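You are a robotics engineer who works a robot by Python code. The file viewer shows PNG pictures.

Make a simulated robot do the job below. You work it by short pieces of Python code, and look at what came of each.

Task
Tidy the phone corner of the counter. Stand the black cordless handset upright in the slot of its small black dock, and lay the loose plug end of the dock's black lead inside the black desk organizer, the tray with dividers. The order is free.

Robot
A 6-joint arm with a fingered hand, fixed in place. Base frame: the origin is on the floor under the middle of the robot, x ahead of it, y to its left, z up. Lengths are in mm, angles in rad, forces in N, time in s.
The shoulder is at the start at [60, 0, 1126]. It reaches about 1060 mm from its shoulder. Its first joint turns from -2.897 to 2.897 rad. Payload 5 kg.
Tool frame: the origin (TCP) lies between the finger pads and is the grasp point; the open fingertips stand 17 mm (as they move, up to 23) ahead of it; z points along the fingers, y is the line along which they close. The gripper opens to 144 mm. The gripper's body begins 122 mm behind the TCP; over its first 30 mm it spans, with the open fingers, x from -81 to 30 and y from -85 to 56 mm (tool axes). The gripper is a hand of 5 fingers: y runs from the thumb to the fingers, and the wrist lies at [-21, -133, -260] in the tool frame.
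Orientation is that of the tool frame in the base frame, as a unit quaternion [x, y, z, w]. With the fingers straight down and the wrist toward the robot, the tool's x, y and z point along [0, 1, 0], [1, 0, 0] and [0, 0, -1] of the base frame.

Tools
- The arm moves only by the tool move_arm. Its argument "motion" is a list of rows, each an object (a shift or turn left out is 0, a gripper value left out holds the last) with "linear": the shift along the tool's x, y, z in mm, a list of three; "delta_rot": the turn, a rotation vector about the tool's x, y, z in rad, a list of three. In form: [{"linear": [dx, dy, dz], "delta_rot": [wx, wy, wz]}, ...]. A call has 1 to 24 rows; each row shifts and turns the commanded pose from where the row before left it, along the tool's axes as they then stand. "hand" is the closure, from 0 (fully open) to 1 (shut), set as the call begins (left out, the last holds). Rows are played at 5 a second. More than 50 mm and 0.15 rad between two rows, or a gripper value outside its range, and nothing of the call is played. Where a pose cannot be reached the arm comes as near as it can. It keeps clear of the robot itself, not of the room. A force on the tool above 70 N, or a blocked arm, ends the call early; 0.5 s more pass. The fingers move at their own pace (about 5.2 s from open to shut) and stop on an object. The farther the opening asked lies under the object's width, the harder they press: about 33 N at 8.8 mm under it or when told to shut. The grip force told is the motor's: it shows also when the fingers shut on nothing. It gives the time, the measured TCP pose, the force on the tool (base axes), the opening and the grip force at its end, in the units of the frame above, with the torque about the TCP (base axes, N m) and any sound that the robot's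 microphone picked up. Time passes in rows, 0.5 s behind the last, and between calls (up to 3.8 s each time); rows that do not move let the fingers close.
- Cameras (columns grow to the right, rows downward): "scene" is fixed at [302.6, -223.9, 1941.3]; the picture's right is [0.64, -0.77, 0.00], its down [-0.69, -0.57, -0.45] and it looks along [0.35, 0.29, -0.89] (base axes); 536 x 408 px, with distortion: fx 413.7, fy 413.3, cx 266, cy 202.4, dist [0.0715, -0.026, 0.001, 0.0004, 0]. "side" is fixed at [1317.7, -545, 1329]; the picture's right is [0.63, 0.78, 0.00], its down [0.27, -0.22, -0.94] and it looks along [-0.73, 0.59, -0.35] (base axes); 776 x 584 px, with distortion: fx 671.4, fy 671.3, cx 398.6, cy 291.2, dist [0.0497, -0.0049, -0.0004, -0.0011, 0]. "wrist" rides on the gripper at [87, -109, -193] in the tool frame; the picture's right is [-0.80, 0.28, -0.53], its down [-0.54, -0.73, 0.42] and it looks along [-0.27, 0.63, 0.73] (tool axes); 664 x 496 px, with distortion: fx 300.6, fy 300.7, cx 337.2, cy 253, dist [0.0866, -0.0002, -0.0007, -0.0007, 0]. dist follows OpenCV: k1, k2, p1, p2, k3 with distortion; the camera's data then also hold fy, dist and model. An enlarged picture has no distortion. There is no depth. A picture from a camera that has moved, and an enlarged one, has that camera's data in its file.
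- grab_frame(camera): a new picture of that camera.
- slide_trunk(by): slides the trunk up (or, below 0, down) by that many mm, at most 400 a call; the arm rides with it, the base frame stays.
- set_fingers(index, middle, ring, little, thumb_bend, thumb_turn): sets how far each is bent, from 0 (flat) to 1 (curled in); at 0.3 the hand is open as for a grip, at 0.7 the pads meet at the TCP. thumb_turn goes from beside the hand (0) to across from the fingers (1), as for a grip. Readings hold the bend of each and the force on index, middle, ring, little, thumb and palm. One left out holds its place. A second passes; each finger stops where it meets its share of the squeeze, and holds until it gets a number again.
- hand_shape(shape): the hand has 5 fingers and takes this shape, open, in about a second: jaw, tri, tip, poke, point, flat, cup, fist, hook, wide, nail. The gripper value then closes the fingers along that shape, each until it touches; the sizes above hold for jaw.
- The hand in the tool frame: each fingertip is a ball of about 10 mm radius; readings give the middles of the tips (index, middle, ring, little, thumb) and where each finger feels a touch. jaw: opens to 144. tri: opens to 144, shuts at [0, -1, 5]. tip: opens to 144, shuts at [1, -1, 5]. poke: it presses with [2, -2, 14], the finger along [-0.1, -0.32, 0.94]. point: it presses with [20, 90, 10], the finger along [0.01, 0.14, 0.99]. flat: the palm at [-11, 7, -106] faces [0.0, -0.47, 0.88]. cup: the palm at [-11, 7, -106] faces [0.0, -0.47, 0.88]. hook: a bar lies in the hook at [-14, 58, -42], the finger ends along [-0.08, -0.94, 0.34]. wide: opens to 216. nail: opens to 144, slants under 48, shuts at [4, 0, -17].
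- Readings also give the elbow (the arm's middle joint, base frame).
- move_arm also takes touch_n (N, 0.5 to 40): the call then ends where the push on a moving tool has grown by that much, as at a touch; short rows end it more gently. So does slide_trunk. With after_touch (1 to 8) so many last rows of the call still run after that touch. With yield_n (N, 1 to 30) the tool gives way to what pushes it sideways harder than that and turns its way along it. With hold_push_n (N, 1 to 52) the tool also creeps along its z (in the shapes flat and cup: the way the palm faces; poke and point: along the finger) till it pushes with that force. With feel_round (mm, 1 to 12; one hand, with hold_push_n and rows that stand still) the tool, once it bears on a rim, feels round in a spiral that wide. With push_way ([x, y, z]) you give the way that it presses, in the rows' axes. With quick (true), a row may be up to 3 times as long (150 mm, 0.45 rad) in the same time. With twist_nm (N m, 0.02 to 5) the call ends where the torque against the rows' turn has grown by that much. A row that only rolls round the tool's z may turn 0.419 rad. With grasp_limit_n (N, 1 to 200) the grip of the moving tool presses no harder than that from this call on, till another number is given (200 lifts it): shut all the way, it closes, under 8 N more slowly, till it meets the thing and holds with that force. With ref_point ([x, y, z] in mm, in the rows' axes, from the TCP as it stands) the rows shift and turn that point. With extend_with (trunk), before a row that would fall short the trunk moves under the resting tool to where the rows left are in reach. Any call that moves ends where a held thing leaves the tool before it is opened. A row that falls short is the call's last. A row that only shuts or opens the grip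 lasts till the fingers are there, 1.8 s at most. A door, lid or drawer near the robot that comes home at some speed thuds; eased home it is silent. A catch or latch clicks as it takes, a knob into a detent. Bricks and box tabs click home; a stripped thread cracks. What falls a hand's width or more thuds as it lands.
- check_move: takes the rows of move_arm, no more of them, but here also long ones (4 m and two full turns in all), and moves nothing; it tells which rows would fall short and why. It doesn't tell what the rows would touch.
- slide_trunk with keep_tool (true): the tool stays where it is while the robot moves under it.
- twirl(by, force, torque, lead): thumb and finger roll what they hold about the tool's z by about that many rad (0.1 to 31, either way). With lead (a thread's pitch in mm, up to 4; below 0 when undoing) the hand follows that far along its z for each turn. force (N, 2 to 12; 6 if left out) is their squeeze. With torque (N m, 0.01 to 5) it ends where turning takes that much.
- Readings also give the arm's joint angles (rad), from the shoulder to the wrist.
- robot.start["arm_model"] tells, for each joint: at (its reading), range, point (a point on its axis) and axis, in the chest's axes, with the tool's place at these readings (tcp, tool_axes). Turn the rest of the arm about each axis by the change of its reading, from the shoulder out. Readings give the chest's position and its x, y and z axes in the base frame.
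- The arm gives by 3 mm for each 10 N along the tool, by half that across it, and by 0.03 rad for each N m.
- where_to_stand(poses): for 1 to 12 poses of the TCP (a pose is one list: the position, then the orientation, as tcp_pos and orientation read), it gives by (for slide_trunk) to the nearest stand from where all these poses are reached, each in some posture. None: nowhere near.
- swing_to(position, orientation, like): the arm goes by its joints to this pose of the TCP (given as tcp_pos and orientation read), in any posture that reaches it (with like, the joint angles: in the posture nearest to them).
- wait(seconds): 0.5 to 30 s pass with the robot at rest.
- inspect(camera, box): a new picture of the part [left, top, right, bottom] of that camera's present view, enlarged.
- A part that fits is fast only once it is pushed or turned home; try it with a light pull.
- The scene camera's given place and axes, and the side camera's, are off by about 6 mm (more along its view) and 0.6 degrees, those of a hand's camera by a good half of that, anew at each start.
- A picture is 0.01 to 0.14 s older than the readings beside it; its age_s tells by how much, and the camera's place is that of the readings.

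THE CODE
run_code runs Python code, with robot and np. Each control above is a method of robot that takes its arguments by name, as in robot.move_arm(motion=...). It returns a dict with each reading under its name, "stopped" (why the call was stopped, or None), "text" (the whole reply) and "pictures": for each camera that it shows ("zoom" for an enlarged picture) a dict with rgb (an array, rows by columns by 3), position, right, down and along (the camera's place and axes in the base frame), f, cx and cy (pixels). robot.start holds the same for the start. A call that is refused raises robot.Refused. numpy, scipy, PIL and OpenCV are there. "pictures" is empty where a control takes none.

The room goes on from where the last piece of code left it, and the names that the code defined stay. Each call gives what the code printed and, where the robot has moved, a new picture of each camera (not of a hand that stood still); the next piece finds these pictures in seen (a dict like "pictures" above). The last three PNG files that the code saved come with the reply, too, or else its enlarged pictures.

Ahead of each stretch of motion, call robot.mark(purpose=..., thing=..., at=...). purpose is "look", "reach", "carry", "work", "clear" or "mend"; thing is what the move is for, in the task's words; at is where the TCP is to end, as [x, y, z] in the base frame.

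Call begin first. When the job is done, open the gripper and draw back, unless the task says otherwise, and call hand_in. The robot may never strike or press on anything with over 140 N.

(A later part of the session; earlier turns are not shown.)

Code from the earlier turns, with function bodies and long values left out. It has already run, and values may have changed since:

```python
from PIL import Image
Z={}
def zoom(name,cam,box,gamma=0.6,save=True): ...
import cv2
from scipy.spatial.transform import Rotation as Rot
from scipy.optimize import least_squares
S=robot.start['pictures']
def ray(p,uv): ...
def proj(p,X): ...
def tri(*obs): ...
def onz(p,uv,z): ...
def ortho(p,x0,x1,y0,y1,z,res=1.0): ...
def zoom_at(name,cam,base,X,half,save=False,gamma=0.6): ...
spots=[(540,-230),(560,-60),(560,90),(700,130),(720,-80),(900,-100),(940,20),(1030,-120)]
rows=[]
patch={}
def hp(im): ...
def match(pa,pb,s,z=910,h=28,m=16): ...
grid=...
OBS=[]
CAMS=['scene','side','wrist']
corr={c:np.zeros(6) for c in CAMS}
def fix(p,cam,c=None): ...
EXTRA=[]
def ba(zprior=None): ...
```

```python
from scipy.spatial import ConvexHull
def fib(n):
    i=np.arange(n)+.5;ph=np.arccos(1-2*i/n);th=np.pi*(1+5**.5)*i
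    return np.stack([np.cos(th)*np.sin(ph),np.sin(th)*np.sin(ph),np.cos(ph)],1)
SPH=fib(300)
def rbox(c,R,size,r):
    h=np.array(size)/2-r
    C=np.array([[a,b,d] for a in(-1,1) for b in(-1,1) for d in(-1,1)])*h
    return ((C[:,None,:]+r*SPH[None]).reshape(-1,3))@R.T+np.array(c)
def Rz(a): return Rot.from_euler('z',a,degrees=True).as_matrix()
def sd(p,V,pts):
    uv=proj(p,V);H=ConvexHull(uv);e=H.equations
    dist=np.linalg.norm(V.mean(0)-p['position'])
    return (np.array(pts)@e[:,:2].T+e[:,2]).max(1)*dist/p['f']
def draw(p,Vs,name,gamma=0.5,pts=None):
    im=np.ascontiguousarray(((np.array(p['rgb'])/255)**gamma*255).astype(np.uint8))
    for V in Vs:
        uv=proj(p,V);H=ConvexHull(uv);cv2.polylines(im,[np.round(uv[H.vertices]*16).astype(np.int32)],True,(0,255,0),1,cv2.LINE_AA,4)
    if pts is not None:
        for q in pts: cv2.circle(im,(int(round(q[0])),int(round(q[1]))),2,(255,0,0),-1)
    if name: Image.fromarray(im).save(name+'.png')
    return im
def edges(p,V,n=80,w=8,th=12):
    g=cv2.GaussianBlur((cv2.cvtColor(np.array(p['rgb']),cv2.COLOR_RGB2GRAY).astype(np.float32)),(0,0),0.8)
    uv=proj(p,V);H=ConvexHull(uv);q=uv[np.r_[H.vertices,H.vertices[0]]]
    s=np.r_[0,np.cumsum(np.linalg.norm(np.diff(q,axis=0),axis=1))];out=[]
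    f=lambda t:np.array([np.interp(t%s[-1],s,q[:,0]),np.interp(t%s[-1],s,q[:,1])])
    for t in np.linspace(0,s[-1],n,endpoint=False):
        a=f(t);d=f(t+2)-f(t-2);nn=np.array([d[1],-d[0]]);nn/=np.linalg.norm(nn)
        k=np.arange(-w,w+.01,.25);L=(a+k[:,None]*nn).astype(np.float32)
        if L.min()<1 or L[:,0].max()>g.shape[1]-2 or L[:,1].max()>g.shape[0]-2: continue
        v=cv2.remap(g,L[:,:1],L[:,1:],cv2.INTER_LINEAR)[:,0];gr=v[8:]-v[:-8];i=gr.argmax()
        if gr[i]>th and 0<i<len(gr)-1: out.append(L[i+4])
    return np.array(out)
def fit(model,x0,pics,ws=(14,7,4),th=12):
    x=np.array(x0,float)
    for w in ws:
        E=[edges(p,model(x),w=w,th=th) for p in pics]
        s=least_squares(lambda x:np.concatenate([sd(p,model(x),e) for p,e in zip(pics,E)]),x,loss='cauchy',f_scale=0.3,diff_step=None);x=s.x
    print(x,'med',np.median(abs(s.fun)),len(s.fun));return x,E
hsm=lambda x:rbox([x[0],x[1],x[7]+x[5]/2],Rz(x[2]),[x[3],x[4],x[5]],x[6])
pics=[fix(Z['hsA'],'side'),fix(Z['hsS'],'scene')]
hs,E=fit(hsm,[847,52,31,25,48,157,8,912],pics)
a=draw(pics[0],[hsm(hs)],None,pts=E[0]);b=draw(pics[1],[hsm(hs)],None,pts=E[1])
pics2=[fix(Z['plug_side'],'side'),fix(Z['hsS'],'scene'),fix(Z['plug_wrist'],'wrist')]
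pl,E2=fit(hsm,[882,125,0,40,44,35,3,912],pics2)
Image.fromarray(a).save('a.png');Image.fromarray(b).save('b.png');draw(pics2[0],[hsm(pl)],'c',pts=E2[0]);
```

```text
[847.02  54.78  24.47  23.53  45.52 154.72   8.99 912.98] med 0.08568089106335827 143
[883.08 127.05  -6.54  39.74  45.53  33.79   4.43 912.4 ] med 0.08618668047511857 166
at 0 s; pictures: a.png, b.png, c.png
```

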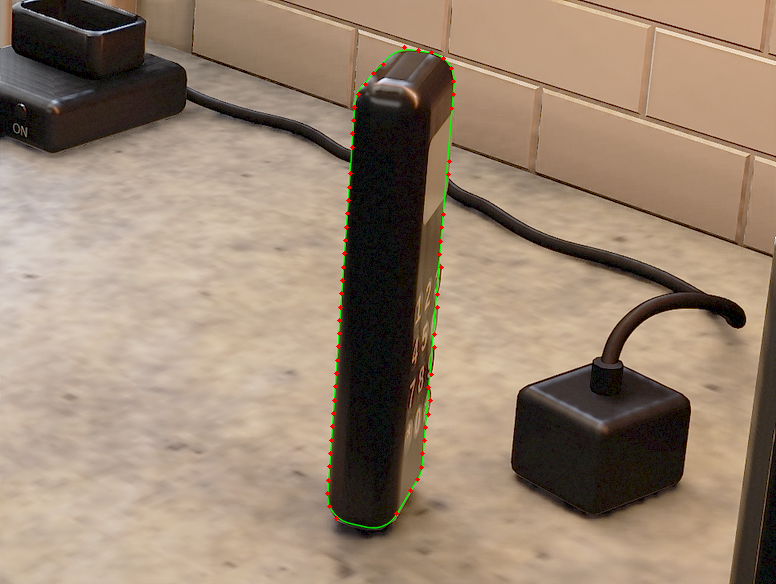

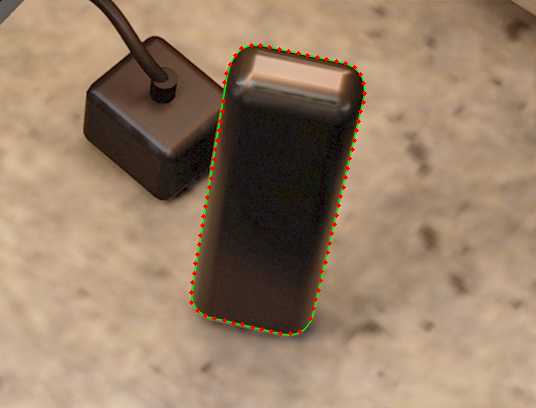

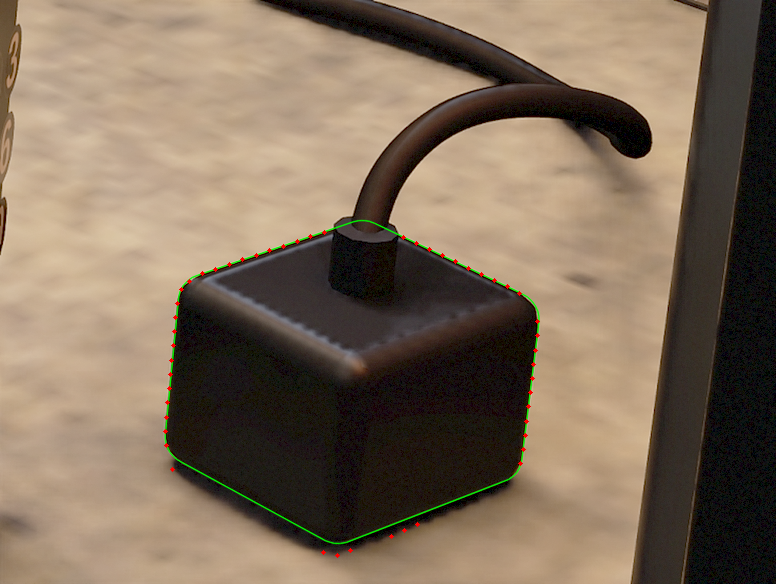

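```python
dp=[fix(Z['dock_side'],'side'),fix(Z['dock_scene'],'scene'),fix(Z['dock_wrist'],'wrist')]
dk,E3=fit(hsm,[512,232,0,80,88,24,5,912],dp)
# collar: outer and inner rim points (by eye)
def rrect(c,yaw,w,d,r,z,n=10):
    P=[]
    for k,(a,b) in enumerate([(1,1),(-1,1),(-1,-1),(1,-1)]):
        for t in np.linspace(0,np.pi/2,n)+k*np.pi/2: P.append([a*(w/2-r)+r*np.cos(t),b*(d/2-r)+r*np.sin(t),0])
    return np.array(P)@Rz(yaw).T+[c[0],c[1],z]
for z in [954,957,960]:
    ims=[ortho(p,465,560,195,285,z,0.25) for p in dp]
    im=((np.hstack(ims)/255)**0.5*255).astype(np.uint8)
    for k in range(3):
        for x in range(470,560,10): cv2.line(im,(k*380+(x-465)*4,0),(k*380+(x-465)*4,8),(0,255,0),1)
        for x in range(470,560,10):
            for y in range(200,285,10): cv2.circle(im,(k*380+(x-465)*4,(285-y)*4),1,(0,255,0),-1)
    Image.fromarray(im).save(f'collar{z}.png')
```

```text
[509.8  232.08  -0.07  79.6   88.94  25.18   6.   912.96] med 0.09187137830615696 179
at 0 s; pictures: collar954.png, collar957.png, collar960.png
```

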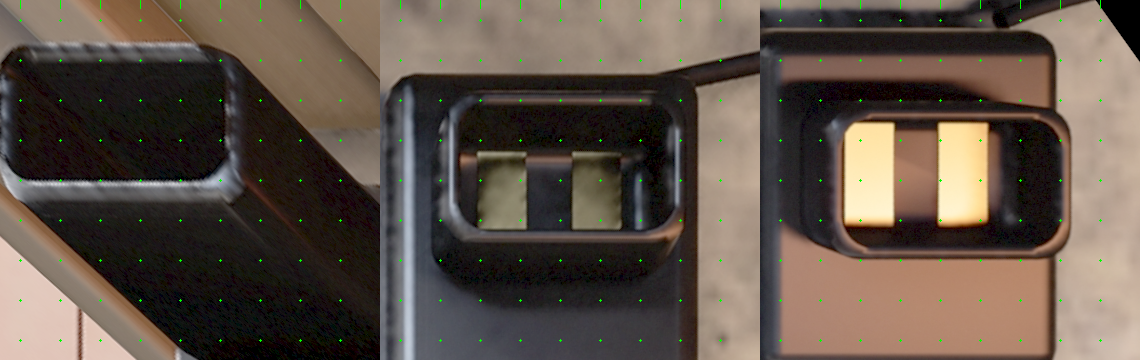

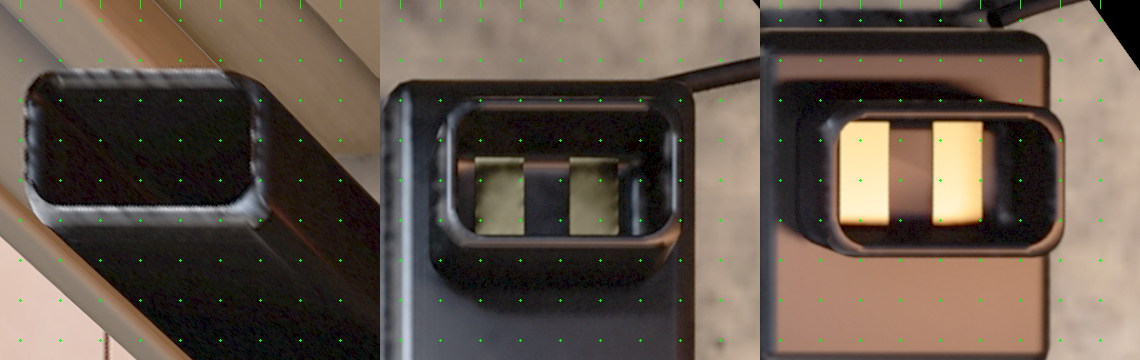

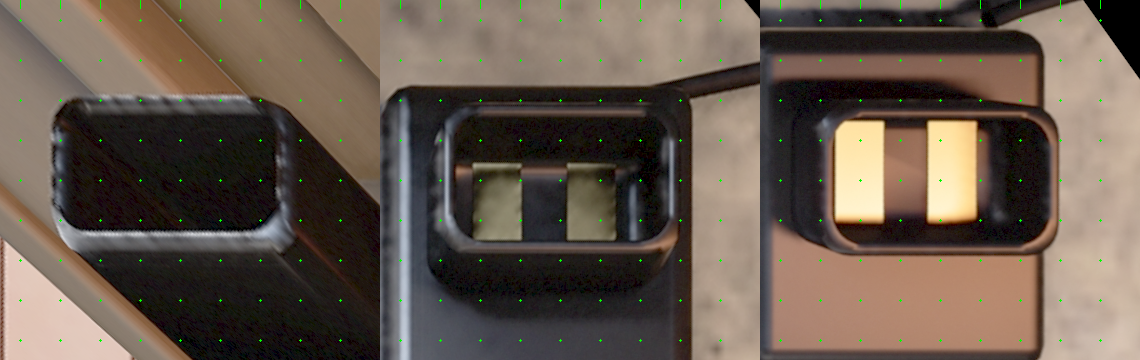

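```python
from scipy.interpolate import CubicSpline
lw=fix(Z['lead_wrist'],'wrist');pw=fix(Z['plug_wrist'],'wrist');ls=fix(Z['lead_side'],'side');ps_=fix(Z['plug_side'],'side');sc=fix(Z['hs_scene'],'scene');rw=fix(Z['root_wrist'],'wrist');rs_=fix(Z['root_scene'],'scene')
obs=[(lw,[(127,378),(140,336),(155,310),(186,282),(203,250),(222,218),(245,205),(270,182),(295,157),(315,122)]),
(pw,[(30,247),(55,205),(85,152),(130,130),(190,121),(250,119),(300,116),(350,114),(400,124),(425,137),(442,153),(455,173),(462,192)]),
(ls,[(108,131),(150,148),(220,166),(280,198),(390,234),(450,268),(500,293),(580,315),(640,342),(696,373),(680,358),(640,353),(600,364),(570,390)]),
(ps_,[(330,8),(420,28),(500,63),(545,85),(634,138),(600,112),(540,101),(470,108),(420,135),(385,180)]),
(sc,[(105,66),(135,77),(160,102),(178,130)]),(rw,[(232,250),(250,160),(280,70),(310,10)]),(rs_,[(180,252),(215,197),(250,145),(290,110),(315,97)])]
C0=np.array([[545,281,919],[570,287,916],[595,294,915],[612,295,915],[637,290,915],[662,292,915],[687,293,915],[705,287,915],[730,282,915],[758,278,915],[793,280,915],[820,280,915],[845,267,920],[870,238,930],[888,211,945],[897,180,961],[890,153,972],[885,138,970],[883,127,957.]])
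def curve(C,n=600):
    t=np.r_[0,np.cumsum(np.linalg.norm(np.diff(C0,axis=0),axis=1))];return CubicSpline(t,C)(np.linspace(0,t[-1],n))
def pd(uv,pts):
    a=uv[:-1];d=np.diff(uv,axis=0);o=[]
    for q in pts:
        t=np.clip(((q-a)*d).sum(1)/(d*d).sum(1),0,1);e=q-a-t[:,None]*d;i=np.argmin((e*e).sum(1));o.append(e[i])
    return np.array(o).ravel()
def res(x):
    C=x.reshape(-1,3);Q=curve(C);r=[]
    for p,pts in obs: r+=list(pd(proj(p,Q),np.array(pts,float))*900/p['f']/0.4)
    r+=list((proj(rw,C[0])[0]-[225,305])*.2/.4)+list((C[-1]-[883,127,957])/.5)+list((C-C0).ravel()/15)+list((C[2:11,2]-915)/1)+list(np.diff(curve(C,40),2,axis=0).ravel()/3)
    return np.array(r)
s=least_squares(res,C0.ravel());C=s.x.reshape(-1,3);Q=curve(C);print(C,s.cost,'length',np.linalg.norm(np.diff(Q,axis=0),axis=1).sum())
LEAD0=Q
op=[fix(Z['org_scene'],'scene'),fix(Z['org_side'],'side')]
for z in [944,984]:
    ims=[ortho(p,680,980,-360,-170,z,0.5) for p in op]
    im=((np.hstack(ims)/255)**0.45*255).astype(np.uint8)
    for k in range(2):
        for x in range(700,980,20):
            for y in range(-340,-170,20): cv2.circle(im,(k*600+(x-680)*2,(-170-y)*2),1,(0,255,0),-1)
    Image.fromarray(im).save(f'org{z}.png')
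```

```text
[[539.67 278.98 922.91]
 [570.84 288.97 916.65]
 [599.53 294.12 916.5 ]
 [615.03 292.49 915.27]
 [637.76 288.68 915.21]
 [663.69 292.46 915.02]
 [688.84 290.8  916.21]
 [703.07 284.17 915.1 ]
 [727.08 281.32 915.65]
 [756.56 277.18 915.05]
 [794.01 280.75 916.57]
 [817.78 278.55 915.75]
 [840.67 264.26 922.01]
 [867.7  233.07 931.79]
 [886.21 204.03 947.43]
 [890.09 174.68 966.16]
 [884.18 149.77 970.83]
 [881.37 138.7  966.07]
 [882.97 127.04 957.01]] 29.127575789732518 length 482.46273725996934
at 0 s; pictures: org944.png, org984.png
```

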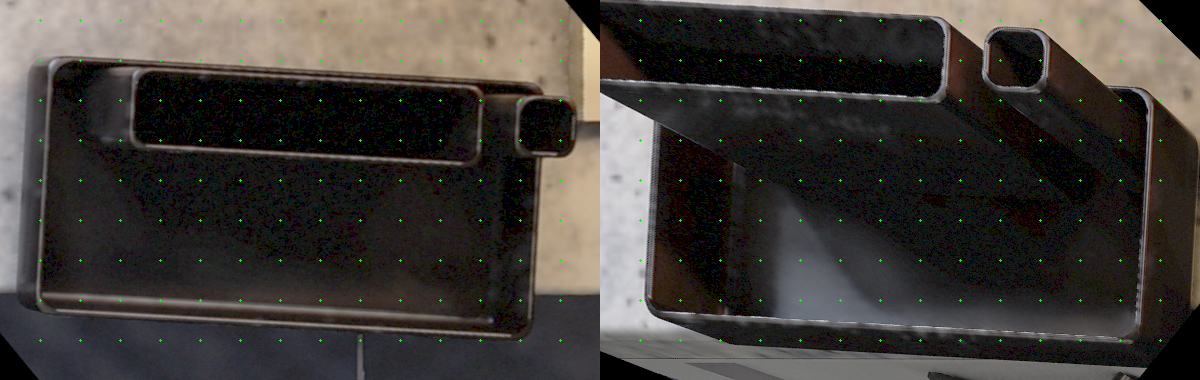

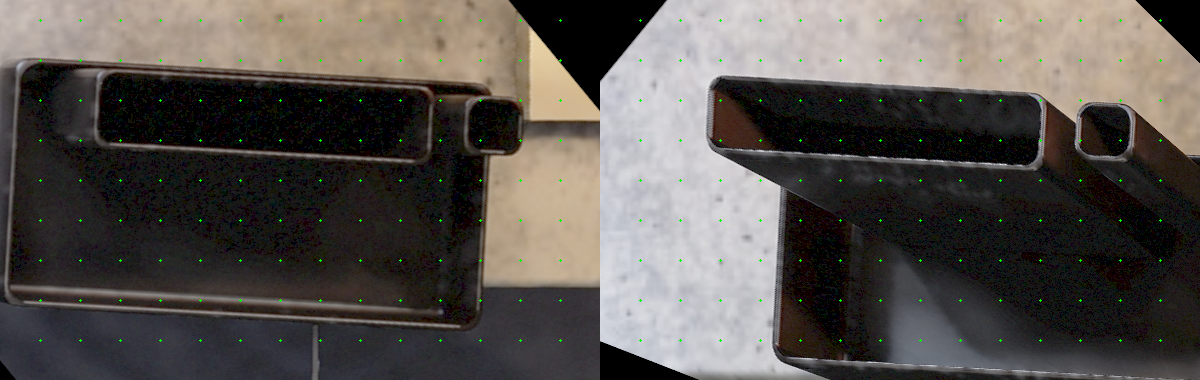

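```python
AM=robot.start['arm_model'];q0=np.array(AM['at']);PT=np.array(AM['point']);AX=np.array(AM['axis']);RNG=np.array(AM['range'])
J=[0,1,3,4,5,6]
TA=np.array(AM['tool_axes']).T;U,_,Vt=np.linalg.svd(TA);TA=U@Vt
def fk(q,h=1126.2):
    R=np.eye(3);t=np.array([-0.2,1.3,h]);pts={}
    for j in J:
        pts[j]=R@PT[j]+t
        Rj=Rot.from_rotvec(AX[j]/np.linalg.norm(AX[j])*(q[j]-q0[j])).as_matrix()
        t=t+R@(PT[j]-Rj@PT[j]);R=R@Rj
    return R@np.array(AM['tcp'])+t,R@TA,pts
def ik(p,R,qs,h=1126.2):
    def f(x):
        q=np.zeros(7);q[J]=x;a,b,_=fk(q,h);return np.r_[a-p,300*Rot.from_matrix(b@R.T).as_rotvec()]
    s=least_squares(f,np.clip(np.array(qs)[J],RNG[J,0]+1e-4,RNG[J,1]-1e-4),bounds=(RNG[J,0],RNG[J,1]),max_nfev=60)
    q=np.zeros(7);q[J]=s.x;return q,np.linalg.norm(s.fun)
BOX={'cab':([494,28,1328],[1500,400,2200]),'wall':([-500,330,0],[1500,500,2500]),'counter':([448,-322,0],[1500,340,912]),'oven':([1012,-60,912],[1500,330,1160])}
def spheres(q,h):
    p,R,pts=fk(q,h);S_=[]
    for a,b,r,n in [(pts[1],pts[3],65,'upper'),(pts[3],pts[4],65,'elbow'),(pts[4],pts[5],55,'fore')]:
        for t in np.linspace(0,1,8): S_.append((a+(b-a)*t,r,n))
    for c,r,n in [([-21,-133,-260],62,'wrist'),([-21,-91,-204],48,'flange'),([-21,-50,-160],50,'hand'),([-24,0,-125],55,'hand'),([0,50,-100],32,'kn'),([-50,50,-100],32,'kn'),([87,-109,-193],35,'cam'),([5,-55,-80],25,'thumbb')]:
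        S_.append((p+R@np.array(c),r,n))
    return S_
def clear(q,h):
    out={}
    for k,(lo,hi) in BOX.items():
        out[k]=min((round(float(np.linalg.norm(np.maximum(0,np.maximum(np.array(lo)-c,c-np.array(hi))))-r)),n) for c,r,n in spheres(q,h))
    return out
def Rside(az,pitch):
    a,g=np.radians([az,pitch]);z=np.array([np.cos(a)*np.cos(g),np.sin(a)*np.cos(g),-np.sin(g)]);y=np.array([np.sin(a),-np.cos(a),0]);return np.stack([np.cross(y,z),y,z],1)
from scipy.spatial.transform import Slerp
def line(p0,R0,p1,R1,n):
    sl=Slerp([0,1],Rot.from_matrix([R0,R1]));return [(np.array(p0)+(np.array(p1)-np.array(p0))*t,sl(t).as_matrix()) for t in np.linspace(0,1,n+1)[1:]]
def sim(path,q,h,every=1):
    worst={}
    for i,(p,R) in enumerate(path):
        qn,e=ik(p,R,q,h);dq=abs(qn-q).max();q=qn;c=clear(q,h)
        for k in c: worst[k]=min(worst.get(k,(1e9,'')),c[k])
        if every and (i%every==every-1 or e>1): print(i,np.round(p),q[J],'err %.1f dq %.2f'%(e,dq),c)
    print('  end',q[J],'err %.1f'%e,worst);return q
p0=np.array(robot.start['tcp_pos']);R0=Rot.from_quat(robot.start['orientation']).as_matrix()
for h in [1126,1000]:
  for g in [15,25,35]:
    print(h,g)
    q=sim(line(p0,R0,[700,-12,1040],Rside(24.5,g),10)+line([700,-12,1040],Rside(24.5,g),[838,51,1010],Rside(24.5,g),3),q0,h,0)
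    q=sim(line([838,51,1070],Rside(24.5,g),[510,230,1070],Rside(90,g),10)+[(np.array([510,230,1035]),Rside(90,g)),(np.array([526,190,1035]),Rside(70,g))],q,h,0)
zoom('arm_side','side',[80,0,480,320]);zoom('arm_scene','scene',[0,110,230,280]);
```

```text
1126 15
  end [-0.18  0.53  1.68 -1.73  0.54  3.  ] err 127.0 {'cab': (-20, 'fore'), 'wall': (38, 'cam'), 'counter': (121, 'kn'), 'oven': (171, 'kn')}
  end [ 0.08  0.28  2.57 -0.39 -1.35  2.01] err 32.6 {'cab': (-30, 'fore'), 'wall': (151, 'thumbb'), 'counter': (63, 'kn'), 'oven': (204, 'kn')}
1126 25
  end [-0.17  0.53  1.71 -1.79  0.54  3.  ] err 81.3 {'cab': (-15, 'kn'), 'wall': (34, 'cam'), 'counter': (112, 'kn'), 'oven': (178, 'kn')}
  end [ 0.02  0.08  2.57 -0.57 -0.96  1.95] err 32.4 {'cab': (-23, 'fore'), 'wall': (145, 'thumbb'), 'counter': (88, 'kn'), 'oven': (208, 'kn')}
1126 35
  end [-0.17  0.52  1.75 -1.84  0.53  3.  ] err 35.5 {'cab': (-16, 'kn'), 'wall': (31, 'cam'), 'counter': (104, 'kn'), 'oven': (184, 'kn')}
  end [-0.07 -0.07  2.57 -0.69 -0.61  1.88] err 23.1 {'cab': (-17, 'fore'), 'wall': (138, 'thumbb'), 'counter': (107, 'kn'), 'oven': (212, 'kn')}
1000 15
  end [-0.16  0.34  1.74 -1.73  0.49  3.  ] err 84.7 {'cab': (-14, 'kn'), 'wall': (38, 'cam'), 'counter': (97, 'kn'), 'oven': (190, 'kn')}
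  end [ 0.06 -0.22  2.57 -0.78 -0.9   2.33] err 24.4 {'cab': (19, 'cam'), 'wall': (151, 'thumbb'), 'counter': (69, 'kn'), 'oven': (220, 'kn')}
1000 25
  end [-0.16  0.33  1.77 -1.78  0.49  3.  ] err 39.3 {'cab': (-15, 'kn'), 'wall': (34, 'cam'), 'counter': (88, 'kn'), 'oven': (194, 'kn')}
  end [-0.01 -0.36  2.57 -1.01 -0.62  2.37] err 8.2 {'cab': (29, 'cam'), 'wall': (145, 'thumbb'), 'counter': (88, 'kn'), 'oven': (222, 'kn')}
1000 35
  end [-0.15  0.33  1.78 -1.75  0.48  2.91] err 0.0 {'cab': (-16, 'kn'), 'wall': (31, 'cam'), 'counter': (82, 'kn'), 'oven': (196, 'kn')}
  end [-0.09 -0.42  2.52 -1.42 -0.4   2.61] err 0.0 {'cab': (40, 'fore'), 'wall': (138, 'thumbb'), 'counter': (107, 'kn'), 'oven': (219, 'kn')}
arm_side (584, 776, 3) {'position': array([1317.7, -545. , 1329. ]), 'right': array([0.63, 0.78, 0.  ]), 'down': array([ 0.27, -0.22, -0.94]), 'along': array([-0.73,  0.59, -0.35]), 'f': 1235.6, 'cx': 602.7, 'cy': 530.5, 'age_s': 0.086}
arm_scene (408, 536, 3) {'position': array([ 302.6, -223.9, 1941.3]), 'right': array([ 0.64, -0.77,  0.  ]), 'down': array([-0.69, -0.57, -0.45]), 'along': array([ 0.35,  0.29, -0.89]), 'f': 989.7, 'cx': 621.7, 'cy': 221.8, 'age_s': 0.095}
at 0 s; pictures: arm_side.png, arm_scene.png
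```

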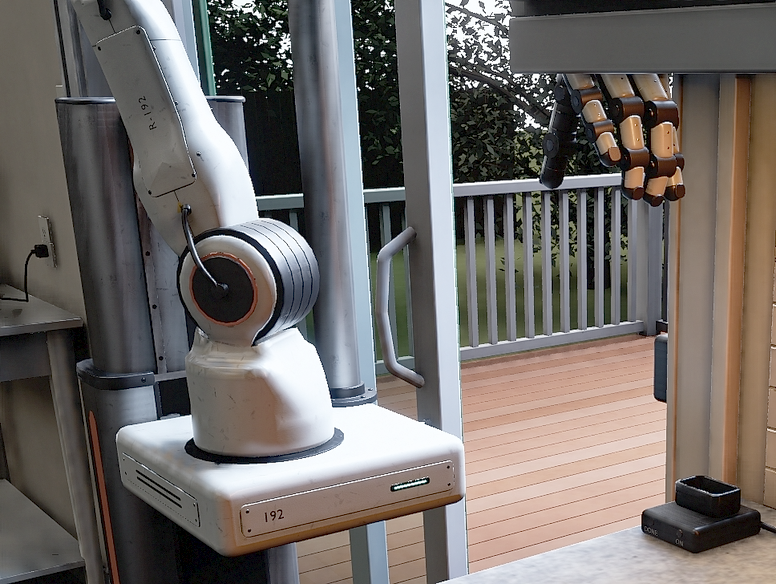

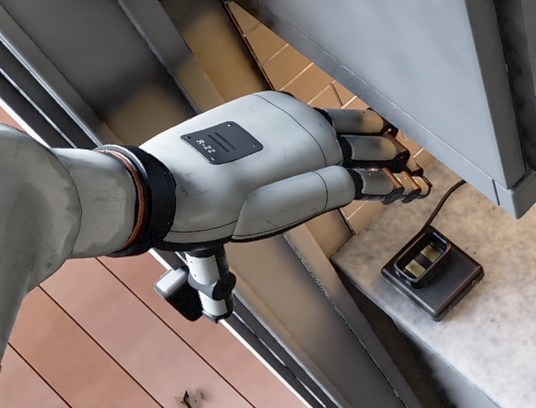

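```python
def sim2(path,q,h):
    worst={};Qs=[];em=0
    for (p,R) in path:
        q,e=ik(p,R,q,h);c=clear(q,h);Qs.append(q);em=max(em,e)
        for k in c: worst[k]=min(worst.get(k,(1e9,'')),c[k])
    Qs=np.array(Qs)
    print('   start',Qs[0,J],'end',Qs[-1,J],'min|q6| %.2f maxq7 %.2f maxq4 %.2f minq4 %.2f dq %.2f err %.1f'%(abs(Qs[:,5]).min(),abs(Qs[:,6]).max(),Qs[:,3].max(),Qs[:,3].min(),abs(np.diff(Qs,axis=0)).max() if len(Qs)>1 else 0,em),worst);return q
for h in [930,860,790,720]:
  for g in [20,30,40]:
    print(h,g)
    qs=np.array([-.15,0,0,1.6,-1,.6,2.2])
    q=sim2([(np.array([838,51,1015]),Rside(24.5,g))]+line([838,51,1075],Rside(24.5,g),[510,230,1075],Rside(90,g),12)+[(np.array([510,230,1040]),Rside(90,g)),(np.array([526,190,1040]),Rside(80,g))],qs,h)
```

```text
930 20
   start [-0.15  0.25  1.76 -1.75  0.46  3.  ] end [ 0.12 -0.35  2.43 -1.22 -0.94  2.72] min|q6| 0.06 maxq7 3.00 maxq4 2.43 minq4 1.76 dq 1.28 err 35.1 {'cab': (45, 'cam'), 'wall': (148, 'thumbb'), 'counter': (81, 'kn'), 'oven': (200, 'kn')}
930 30
   start [-0.14  0.25  1.76 -1.65  0.46  2.84] end [ 0.07 -0.39  2.36  1.18  0.8  -0.67] min|q6| 0.09 maxq7 2.84 maxq4 2.36 minq4 1.76 dq 1.09 err 0.0 {'cab': (46, 'cam'), 'wall': (142, 'thumbb'), 'counter': (78, 'kn'), 'oven': (200, 'kn')}
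930 40
   start [-0.16  0.28  1.62 -1.19  0.59  2.21] end [-0.01 -0.41  2.27  0.85  0.71 -0.37] min|q6| 0.35 maxq7 2.21 maxq4 2.27 minq4 1.62 dq 0.35 err 0.0 {'cab': (27, 'cam'), 'wall': (133, 'thumbb'), 'counter': (97, 'kn'), 'oven': (191, 'kn')}
860 20
   start [-0.14  0.18  1.74 -1.75  0.44  3.  ] end [ 0.12 -0.42  2.31 -1.41 -0.94  3.  ] min|q6| 0.04 maxq7 3.00 maxq4 2.31 minq4 1.74 dq 0.25 err 17.0 {'cab': (70, 'cam'), 'wall': (147, 'thumbb'), 'counter': (64, 'kn'), 'oven': (205, 'kn')}
860 30
   start [-0.14  0.2   1.65 -1.3   0.5   2.43] end [ 0.07 -0.44  2.22  0.96  0.86 -0.41] min|q6| 0.28 maxq7 2.43 maxq4 2.22 minq4 1.62 dq 0.44 err 0.0 {'cab': (46, 'cam'), 'wall': (142, 'thumbb'), 'counter': (78, 'kn'), 'oven': (200, 'kn')}
860 40
   start [-0.16  0.25  1.49 -1.01  0.7   1.93] end [-0.01 -0.44  2.12  0.63  0.83 -0.17] min|q6| 0.54 maxq7 1.93 maxq4 2.12 minq4 1.45 dq 0.28 err 0.0 {'cab': (27, 'cam'), 'wall': (133, 'thumbb'), 'counter': (97, 'kn'), 'oven': (191, 'kn')}
790 20
   start [-0.14  0.14  1.65 -1.48  0.44  2.71] end [ 0.12 -0.45  2.16  1.06  0.97 -0.41] min|q6| 0.21 maxq7 2.71 maxq4 2.16 minq4 1.61 dq 0.65 err 0.0 {'cab': (70, 'cam'), 'wall': (148, 'thumbb'), 'counter': (58, 'kn'), 'oven': (207, 'kn')}
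790 30
   start [-0.14  0.18  1.5  -1.05  0.6   2.09] end [ 0.07 -0.44  2.05  0.77  0.95 -0.22] min|q6| 0.48 maxq7 2.09 maxq4 2.05 minq4 1.45 dq 0.34 err 0.0 {'cab': (46, 'cam'), 'wall': (142, 'thumbb'), 'counter': (78, 'kn'), 'oven': (200, 'kn')}
790 40
   start [-0.16  0.25  1.31 -0.9   0.85  1.7 ] end [-0.01 -0.42  1.94  0.47  0.97 -0.04] min|q6| 0.74 maxq7 1.70 maxq4 1.94 minq4 1.24 dq 0.25 err 0.0 {'cab': (27, 'cam'), 'wall': (133, 'thumbb'), 'counter': (97, 'kn'), 'oven': (191, 'kn')}
720 20
   start [-0.14  0.14  1.48 -1.14  0.51  2.3 ] end [ 0.12 -0.44  1.98  0.9   1.04 -0.22] min|q6| 0.40 maxq7 2.30 maxq4 1.98 minq4 1.42 dq 0.41 err 0.0 {'cab': (70, 'cam'), 'wall': (148, 'thumbb'), 'counter': (58, 'kn'), 'oven': (207, 'kn')}
720 30
   start [-0.15  0.2   1.31 -0.89  0.74  1.82] end [ 0.07 -0.42  1.86  0.62  1.06 -0.07] min|q6| 0.68 maxq7 1.82 maxq4 1.86 minq4 1.22 dq 0.29 err 0.0 {'cab': (46, 'cam'), 'wall': (142, 'thumbb'), 'counter': (78, 'kn'), 'oven': (200, 'kn')}
720 40
   start [-0.16  0.3   1.08 -0.85  1.03  1.49] end [-0.01 -0.38  1.73  0.34  1.12  0.05] min|q6| 0.96 maxq7 1.49 maxq4 1.73 minq4 0.96 dq 0.23 err 0.0 {'cab': (27, 'cam'), 'wall': (133, 'thumbb'), 'counter': (97, 'kn'), 'oven': (191, 'kn')}
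at 0 s; pictures: none, as the robot has not moved
```

```python
def Rb(yaz,beta): return Rside(yaz+90,90-beta)
for h in [900,830]:
  for b in [-45,-60,-75]:
    print('A',h,b)
    qs=np.array([-.3,0.2,0,1.4,-1,1,0.4])
    q=sim2([(np.array([844,62,1028]),Rb(24.5,b))]+line([844,62,1050],Rb(24.5,b),[525,200,1090],Rb(66,b),12)+[(np.array([525,200,1053]),Rb(66,b))],qs,h)
  for g in [25,32]:
    print('B',h,g)
    qs=np.array([-.15,0,0,1.6,-1,.6,2.2])
    q=sim2([(np.array([838,51,1020]),Rside(24.5,g))]+line([838,51,1045],Rside(24.5,g),[525,190,1085],Rside(66,g),12)+[(np.array([525,190,1045]),Rside(66,g))],qs,h)
  print('dock');q=sim2(line([406,203,1010],R0,[510,232,938],Rb(0,20),5)+line([510,232,938],Rb(0,20),[526,192,938],Rb(-24,20),4),q0,h)
  print('orgA');q=sim2(line([815,-229,970],Rb(87,-30),[820,-190,970],Rb(63,-30),4),[.5,.2,0,1.2,1,1,-1],h)
  print('orgB');q=sim2(line([815,-229,970],Rb(-93,40),[820,-190,970],Rb(-117,40),4),[.1,.2,0,1.2,-1,1,2],h)
  print('plug');q=sim2(line([883,127,940],Rb(-6.5,25),[742,-200,1020],Rb(-27,25),8),[0,.5,0,1,0,1,0],h)
```

```text
A 900 -45
   start [-0.26  0.5   1.08 -0.94  0.94 -0.4 ] end [-0.52 -0.44  2.07 -0.36  0.64 -0.96] min|q6| 0.64 maxq7 1.02 maxq4 2.07 minq4 1.08 dq 0.13 err 0.0 {'cab': (1, 'wrist'), 'wall': (24, 'kn'), 'counter': (144, 'thumbb'), 'oven': (105, 'kn')}
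A 900 -60
   start [-0.34  0.48  1.24 -1.37  0.91 -0.12] end [-0.66 -0.52  2.24 -1.02  0.49 -0.37] min|q6| 0.49 maxq7 0.54 maxq4 2.24 minq4 1.24 dq 0.17 err 0.0 {'cab': (54, 'wrist'), 'wall': (17, 'kn'), 'counter': (102, 'cam'), 'oven': (116, 'kn')}
A 900 -75
   start [-0.39  0.49  1.36 -1.81  0.99  0.09] end [-0.76 -0.53  2.4  -1.83  0.59  0.25] min|q6| 0.59 maxq7 0.25 maxq4 2.40 minq4 1.36 dq 0.20 err 0.0 {'cab': (97, 'fore'), 'wall': (13, 'kn'), 'counter': (47, 'cam'), 'oven': (125, 'kn')}
B 900 25
   start [-0.14  0.21  1.77 -1.77  0.44  3.  ] end [-0.08 -0.57  2.45 -1.62 -0.42  3.  ] min|q6| 0.02 maxq7 3.00 maxq4 2.45 minq4 1.77 dq 0.68 err 19.8 {'cab': (68, 'cam'), 'wall': (157, 'thumbb'), 'counter': (73, 'kn'), 'oven': (204, 'kn')}
B 900 32
   start [-0.15  0.22  1.68 -1.37  0.49  2.5 ] end [-0.13 -0.57  2.37  0.78  0.4   0.12] min|q6| 0.21 maxq7 2.50 maxq4 2.37 minq4 1.68 dq 0.34 err 0.0 {'cab': (48, 'cam'), 'wall': (152, 'thumbb'), 'counter': (87, 'kn'), 'oven': (198, 'kn')}
dock
   start [-0.63 -0.46  2.08 -0.69  1.15  0.46] end [-0.45 -0.31  2.16 -0.68  0.79  1.06] min|q6| 0.67 maxq7 1.06 maxq4 2.16 minq4 2.08 dq 0.22 err 0.0 {'cab': (128, 'wrist'), 'wall': (13, 'cam'), 'counter': (71, 'kn'), 'oven': (420, 'kn')}
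orgA
   start [ 0.49  1.05  0.21  0.13  1.96 -2.58] end [ 0.41  0.65  0.91  0.31  1.34 -2.21] min|q6| 1.34 maxq7 2.58 maxq4 0.91 minq4 0.21 dq 0.39 err 3.0 {'cab': (170, 'elbow'), 'wall': (264, 'upper'), 'counter': (98, 'elbow'), 'oven': (162, 'kn')}
orgB
   start [ 0.1   0.45  1.33 -1.2   1.1   1.97] end [-0.02  0.65  1.02 -1.39  1.6   1.99] min|q6| 1.10 maxq7 2.01 maxq4 1.33 minq4 1.02 dq 0.17 err 0.0 {'cab': (90, 'elbow'), 'wall': (256, 'wrist'), 'counter': (70, 'kn'), 'oven': (159, 'cam')}
plug
   start [ 0.03  0.64  0.99  0.11  0.96 -0.13] end [ 0.47  0.34  1.26  0.16  1.05 -0.29] min|q6| 0.94 maxq7 0.29 maxq4 1.27 minq4 0.99 dq 0.09 err 0.0 {'cab': (87, 'fore'), 'wall': (194, 'cam'), 'counter': (75, 'kn'), 'oven': (72, 'kn')}
A 830 -45
   start [-0.26  0.55  0.83 -0.9   1.13 -0.61] end [-0.52 -0.42  1.88 -0.37  0.83 -1.06] min|q6| 0.83 maxq7 1.11 maxq4 1.88 minq4 0.83 dq 0.15 err 0.0 {'cab': (1, 'wrist'), 'wall': (24, 'kn'), 'counter': (144, 'thumbb'), 'oven': (105, 'kn')}
A 830 -60
   start [-0.34  0.48  1.06 -1.26  1.01 -0.36] end [-0.66 -0.51  2.07 -0.83  0.63 -0.66] min|q6| 0.63 maxq7 0.77 maxq4 2.07 minq4 1.06 dq 0.14 err 0.0 {'cab': (54, 'wrist'), 'wall': (17, 'kn'), 'counter': (102, 'cam'), 'oven': (116, 'kn')}
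A 830 -75
   start [-0.39  0.47  1.23 -1.67  1.01 -0.12] end [-0.76 -0.56  2.25 -1.51  0.6  -0.12] min|q6| 0.60 maxq7 0.30 maxq4 2.25 minq4 1.23 dq 0.18 err 0.0 {'cab': (116, 'wrist'), 'wall': (13, 'kn'), 'counter': (47, 'cam'), 'oven': (125, 'kn')}
B 830 25
   start [-0.14  0.17  1.65 -1.38  0.46  2.57] end [-0.08 -0.6   2.29  0.85  0.5   0.11] min|q6| 0.22 maxq7 2.57 maxq4 2.29 minq4 1.65 dq 0.36 err 0.0 {'cab': (65, 'cam'), 'wall': (157, 'thumbb'), 'counter': (73, 'kn'), 'oven': (204, 'kn')}
B 830 32
   start [-0.15  0.19  1.55 -1.1   0.58  2.15] end [-0.13 -0.58  2.2   0.47  0.55  0.38] min|q6| 0.41 maxq7 2.15 maxq4 2.20 minq4 1.55 dq 0.19 err 0.0 {'cab': (48, 'cam'), 'wall': (152, 'thumbb'), 'counter': (87, 'kn'), 'oven': (198, 'kn')}
dock
   start [-0.63 -0.44  1.89 -0.72  1.34  0.33] end [-0.45 -0.33  2.   -0.65  0.98  0.9 ] min|q6| 0.87 maxq7 0.90 maxq4 2.01 minq4 1.89 dq 0.18 err 0.0 {'cab': (128, 'wrist'), 'wall': (13, 'cam'), 'counter': (71, 'kn'), 'oven': (420, 'kn')}
orgA
   start [ 0.49  0.97  0.21  0.13  1.98 -2.54] end [ 0.41  0.73  0.59  0.17  1.57 -2.15] min|q6| 1.57 maxq7 2.54 maxq4 0.59 minq4 0.21 dq 0.38 err 24.8 {'cab': (209, 'elbow'), 'wall': (264, 'upper'), 'counter': (74, 'elbow'), 'oven': (162, 'kn')}
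orgB
   start [ 0.1   0.44  1.17 -1.16  1.23  1.78] end [-0.02  0.68  0.81 -1.43  1.75  1.78] min|q6| 1.23 maxq7 1.81 maxq4 1.17 minq4 0.81 dq 0.19 err 0.0 {'cab': (111, 'wrist'), 'wall': (256, 'wrist'), 'counter': (70, 'kn'), 'oven': (159, 'cam')}
plug
   start [ 0.03  0.68  0.75 -0.02  1.19 -0.12] end [ 0.47  0.38  1.04  0.05  1.25 -0.27] min|q6| 1.15 maxq7 0.27 maxq4 1.05 minq4 0.75 dq 0.11 err 0.0 {'cab': (97, 'wrist'), 'wall': (194, 'cam'), 'counter': (75, 'kn'), 'oven': (72, 'kn')}
at 0 s; pictures: none, as the robot has not moved
```

```python
zoom('door_side','side',[370,150,530,310],gamma=0.55)
zoom('door_wrist','wrist',[0,260,260,496],gamma=0.6)
zoom('door_scene','scene',[40,130,220,330],gamma=0.5);
```

```text
door_side (584, 776, 3) {'position': array([1317.7, -545. , 1329. ]), 'right': array([0.63, 0.78, 0.  ]), 'down': array([ 0.27, -0.22, -0.94]), 'along': array([-0.73,  0.59, -0.35]), 'f': 2454.3, 'cx': 200.4, 'cy': 514.7, 'age_s': 0.086}
door_wrist (498, 664, 3) {'position': array([ 297.2,  290.3, 1432.6]), 'right': array([ 0.28, -0.8 ,  0.53]), 'down': array([-0.73, -0.54, -0.42]), 'along': array([ 0.63, -0.27, -0.73]), 'f': 669.0, 'cx': 711.1, 'cy': -14.8, 'age_s': 0.087}
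door_scene (408, 536, 3) {'position': array([ 302.6, -223.9, 1941.3]), 'right': array([ 0.64, -0.77,  0.  ]), 'down': array([-0.69, -0.57, -0.45]), 'along': array([ 0.35,  0.29, -0.89]), 'f': 849.1, 'cx': 542.6, 'cy': 148.3, 'age_s': 0.095}
at 0 s; pictures: door_side.png, door_wrist.png, door_scene.png
```

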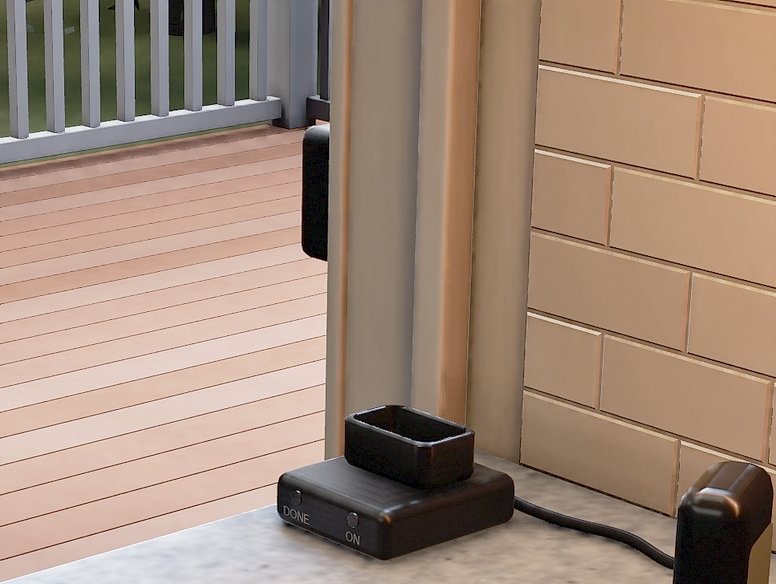

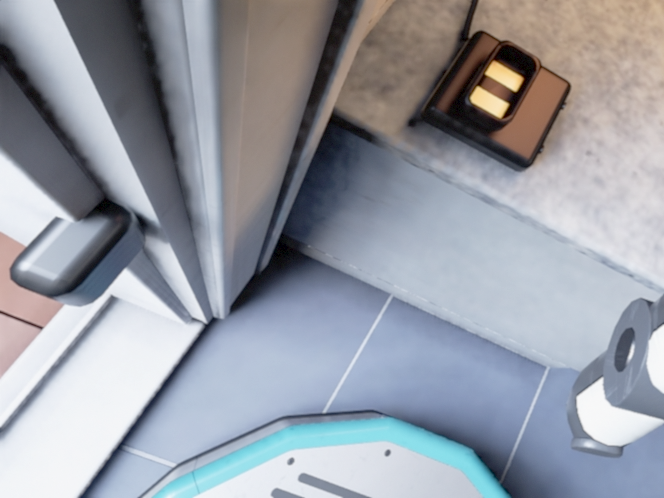

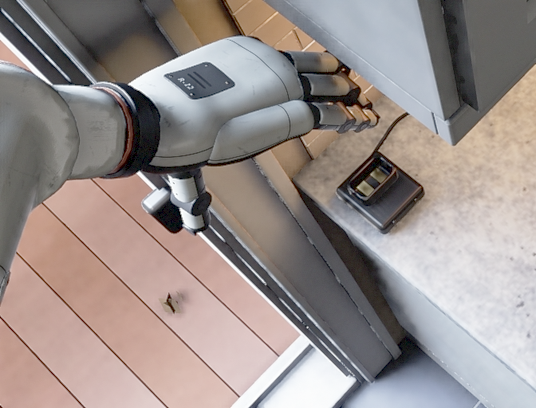

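```python
dw=fix(Z['door_wrist'],'wrist');ds=fix(Z['door_scene'],'scene');dd=fix(Z['door_side'],'side')
print(tri((dw,(223,319)),(ds,(370,382))),tri((dw,(261,272)),(ds,(396,359))))
print([onz(dw,q,0) for q in [(223,319),(261,272),(210,321),(110,470)]],[onz(ds,q,0) for q in [(370,382),(396,359)]])
print('latch',tri((dw,(35,265)),(dd,(308,132))))
print('wall',[onz(fix(Z['lead_side'],'side'),q,912.5) for q in [(115,90),(280,148),(480,218),(730,305)]], onz(dd,(478,452),912.5))
print('cam in scene',proj(ds,[297.2,290.3,1432.6]),[onz(ds,q,1445) for q in [(142,205),(165,188),(180,232),(185,215)]])
print('cab', tri((fix(Z['cab_side'],'side'),(192,79)),(fix(Z['root_scene'],'scene'),(512,237))))
```

```text
(array([350.28, 329.97,  18.85]), array([0.45, 0.45])) (array([426.74, 324.49,   7.28]), array([2.42, 2.42]))
[array([351.44, 330.52,   0.  ]), array([429.83, 324.94,   0.  ]), array([342.67, 344.84,   0.  ]), array([144.11, 335.59,   0.  ])] [array([350.3 , 335.36,   0.  ]), array([424.79, 326.22,   0.  ])]
latch (array([ 301.53,  365.08, 1055.  ]), array([5.41, 5.41]))
wall [array([489.43, 342.03, 912.5 ]), array([590.67, 341.34, 912.5 ]), array([698.41, 340.88, 912.5 ]), array([814.44, 340.81, 912.5 ])] [461.03 338.6  912.5 ]
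cam in scene [[-14.72  66.06]] [array([ 300.47,  110.19, 1445.  ]), array([ 317.4 ,  108.27, 1445.  ]), array([ 304.04,   77.08, 1445.  ]), array([ 313.48,   83.67, 1445.  ])]
cab (array([ 493.37,   33.96, 1331.48]), array([0.15, 0.15]))
at 0 s; pictures: none, as the robot has not moved
```

```python
BOX['wall']=([330,324,0],[455,500,2500]);BOX['tiles']=([455,339,0],[1500,500,2500])
robot.mark(purpose='reach',thing='dock',at=[510,224,940])
r=robot.hand_shape(shape='tri');print(r['text'])
r=robot.slide_trunk(by=-230);print(r['text'])
```

```text
time_s: 0.9
tcp_pos: [405.7, 203.8, 1239.9]
orientation: [0.707, 0.707, 0.0, 0.001]
force: [-0.3, -0.1, 0.3]
torque: [-0.03, 0.0, 0.01]
gripper_width: 143.6
grip_force: 0.0
shape: tri
bend: [0.3, 0.3, 0.94, 0.93, 0.31, 0.97]
finger forces: [0.0, 0.0, 0.1, 0.0, 0.0, 0.1]
fingertips: [[12.3, 80.8, 4.9], [-12.0, 81.6, 5.6], [-36.1, -10.4, -76.1], [-51.4, -12.8, -79.4], [0.2, -83.1, 2.2]]
joint angles: [-0.703, -0.482, 0.0, 2.044, -0.815, 1.299, 0.449]
elbow: [-36.8, -85.0, 1460.4]
trunk travel left (down, up): [-535.0, 55.0]
chest position: [-0.2, 1.2, 1126.2]
chest axes: [[1.0, 0.0, 0.0], [0.0, 1.0, -0.0007], [0.0, 0.0007, 1.0]]
time_s: 4.3
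tcp_pos: [406.7, 203.4, 1010.8]
orientation: [0.707, 0.707, 0.0, 0.0]
force: [0.8, -1.0, -0.8]
torque: [0.02, 0.02, -0.02]
gripper_width: 143.2
grip_force: 0.0
shape: tri
bend: [0.3, 0.3, 0.95, 0.96, 0.3, 0.97]
finger forces: [0.1, 0.0, 0.0, 0.0, 0.0, 0.0]
fingertips: [[12.3, 80.8, 4.9], [-12.0, 81.6, 5.6], [-35.9, -10.0, -79.4], [-51.7, -12.4, -87.3], [0.2, -83.1, 2.2]]
joint angles: [-0.702, -0.482, 0.0, 2.046, -0.813, 1.297, 0.449]
elbow: [-36.8, -81.6, 1228.4]
trunk travel left (down, up): [-305.0, 285.0]
chest position: [0.3, 0.8, 896.5]
chest axes: [[1.0, 0.0, 0.0], [0.0, 1.0, -0.0007], [0.0, 0.0007, 1.0]]
at 4 s; pictures: scene, wrist, side
```

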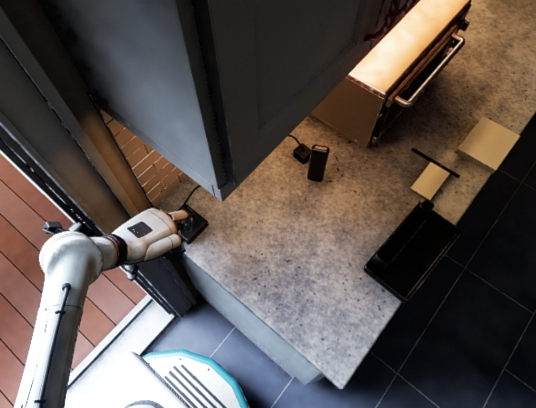

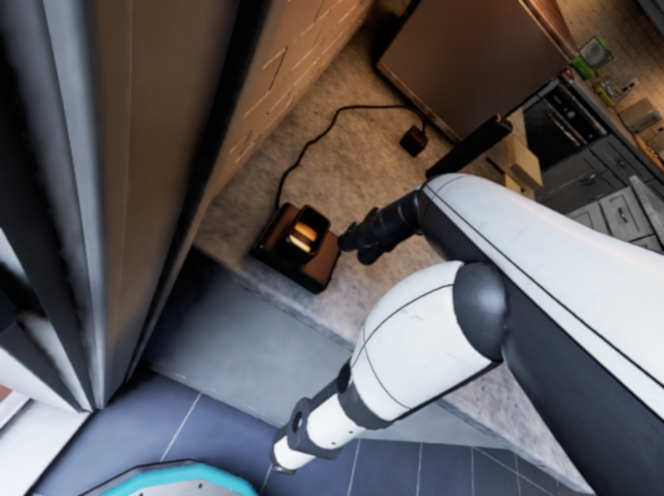

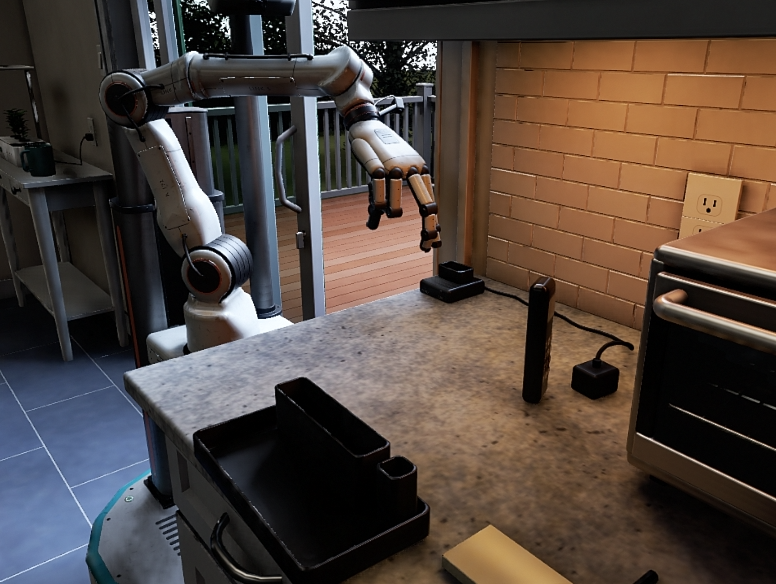

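```python
last=r
def add_wrist(tag,ks=None,thr=0.75):
    W=seen['wrist'];n=0
    for k,s in enumerate(grid):
        c=proj(W,[*s,910])[0]
        if (np.array([*s,910])-W['position'])@W['along']<50 or not(40<c[0]<624 and 40<c[1]<456): continue
        try: p=zoom_at(f'g{k}{tag}','wrist',W,[*s,910],85)
        except Exception as e: continue
        ps=Z[f'g{k}side'];sc,off=match(ps,p,s)
        if sc>thr:
            OBS.append(({'side':(ps,proj(ps,[*s,910])[0]),'wrist':(p,proj(p,[s[0]+off[0],s[1]+off[1],910])[0])},True));n+=1;print(s,round(float(sc),2),off)
    print('added',n)
add_wrist('w1');zc=ba()
zoom('hand_side','side',[300,30,500,280],gamma=0.6)
zoom('hand_scene','scene',[30,180,220,310],gamma=0.6)
zoom('root2','wrist',[240,170,350,300],gamma=0.5);
print(proj(fix(Z['hand_side'],'side'),seen['wrist']['position']),proj(fix(Z['hand_scene'],'scene'),seen['wrist']['position']))
```

```text
(620, 230) 0.88 [7.78 1.02]
added 1
scene [-1.2  -0.42  0.54] [-0.06 -0.21  0.24]
side [-1.23 -0.62  0.5 ] [0.15 0.17 0.19]
wrist [ 0.16 -0.17  1.3 ] [-0.24 -0.09 -0.39]
z 913.0210490840889 2.0908857893803967 cost 7.865595116953273 186
hand_side (584, 776, 3) {'position': array([1317.7, -545. , 1329. ]), 'right': array([0.63, 0.78, 0.  ]), 'down': array([ 0.27, -0.22, -0.94]), 'along': array([-0.73,  0.59, -0.35]), 'f': 1579.7, 'cx': 384.5, 'cy': 609.8, 'age_s': 0.085}
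hand_scene (408, 536, 3) {'position': array([ 302.6, -223.9, 1941.3]), 'right': array([ 0.64, -0.77,  0.  ]), 'down': array([-0.69, -0.57, -0.45]), 'along': array([ 0.35,  0.29, -0.89]), 'f': 1193.5, 'cx': 667.9, 'cy': 82.1, 'age_s': 0.094}
root2 (498, 664, 3) {'position': array([ 298.1,  290. , 1203.4]), 'right': array([ 0.28, -0.8 ,  0.53]), 'down': array([-0.73, -0.54, -0.42]), 'along': array([ 0.63, -0.27, -0.73]), 'f': 1158.6, 'cx': 492.6, 'cy': 317.3, 'age_s': 0.086}
[[390.69 192.31]] [[ 85.5  148.44]]
at 4 s; pictures: hand_side.png, hand_scene.png, root2.png
```

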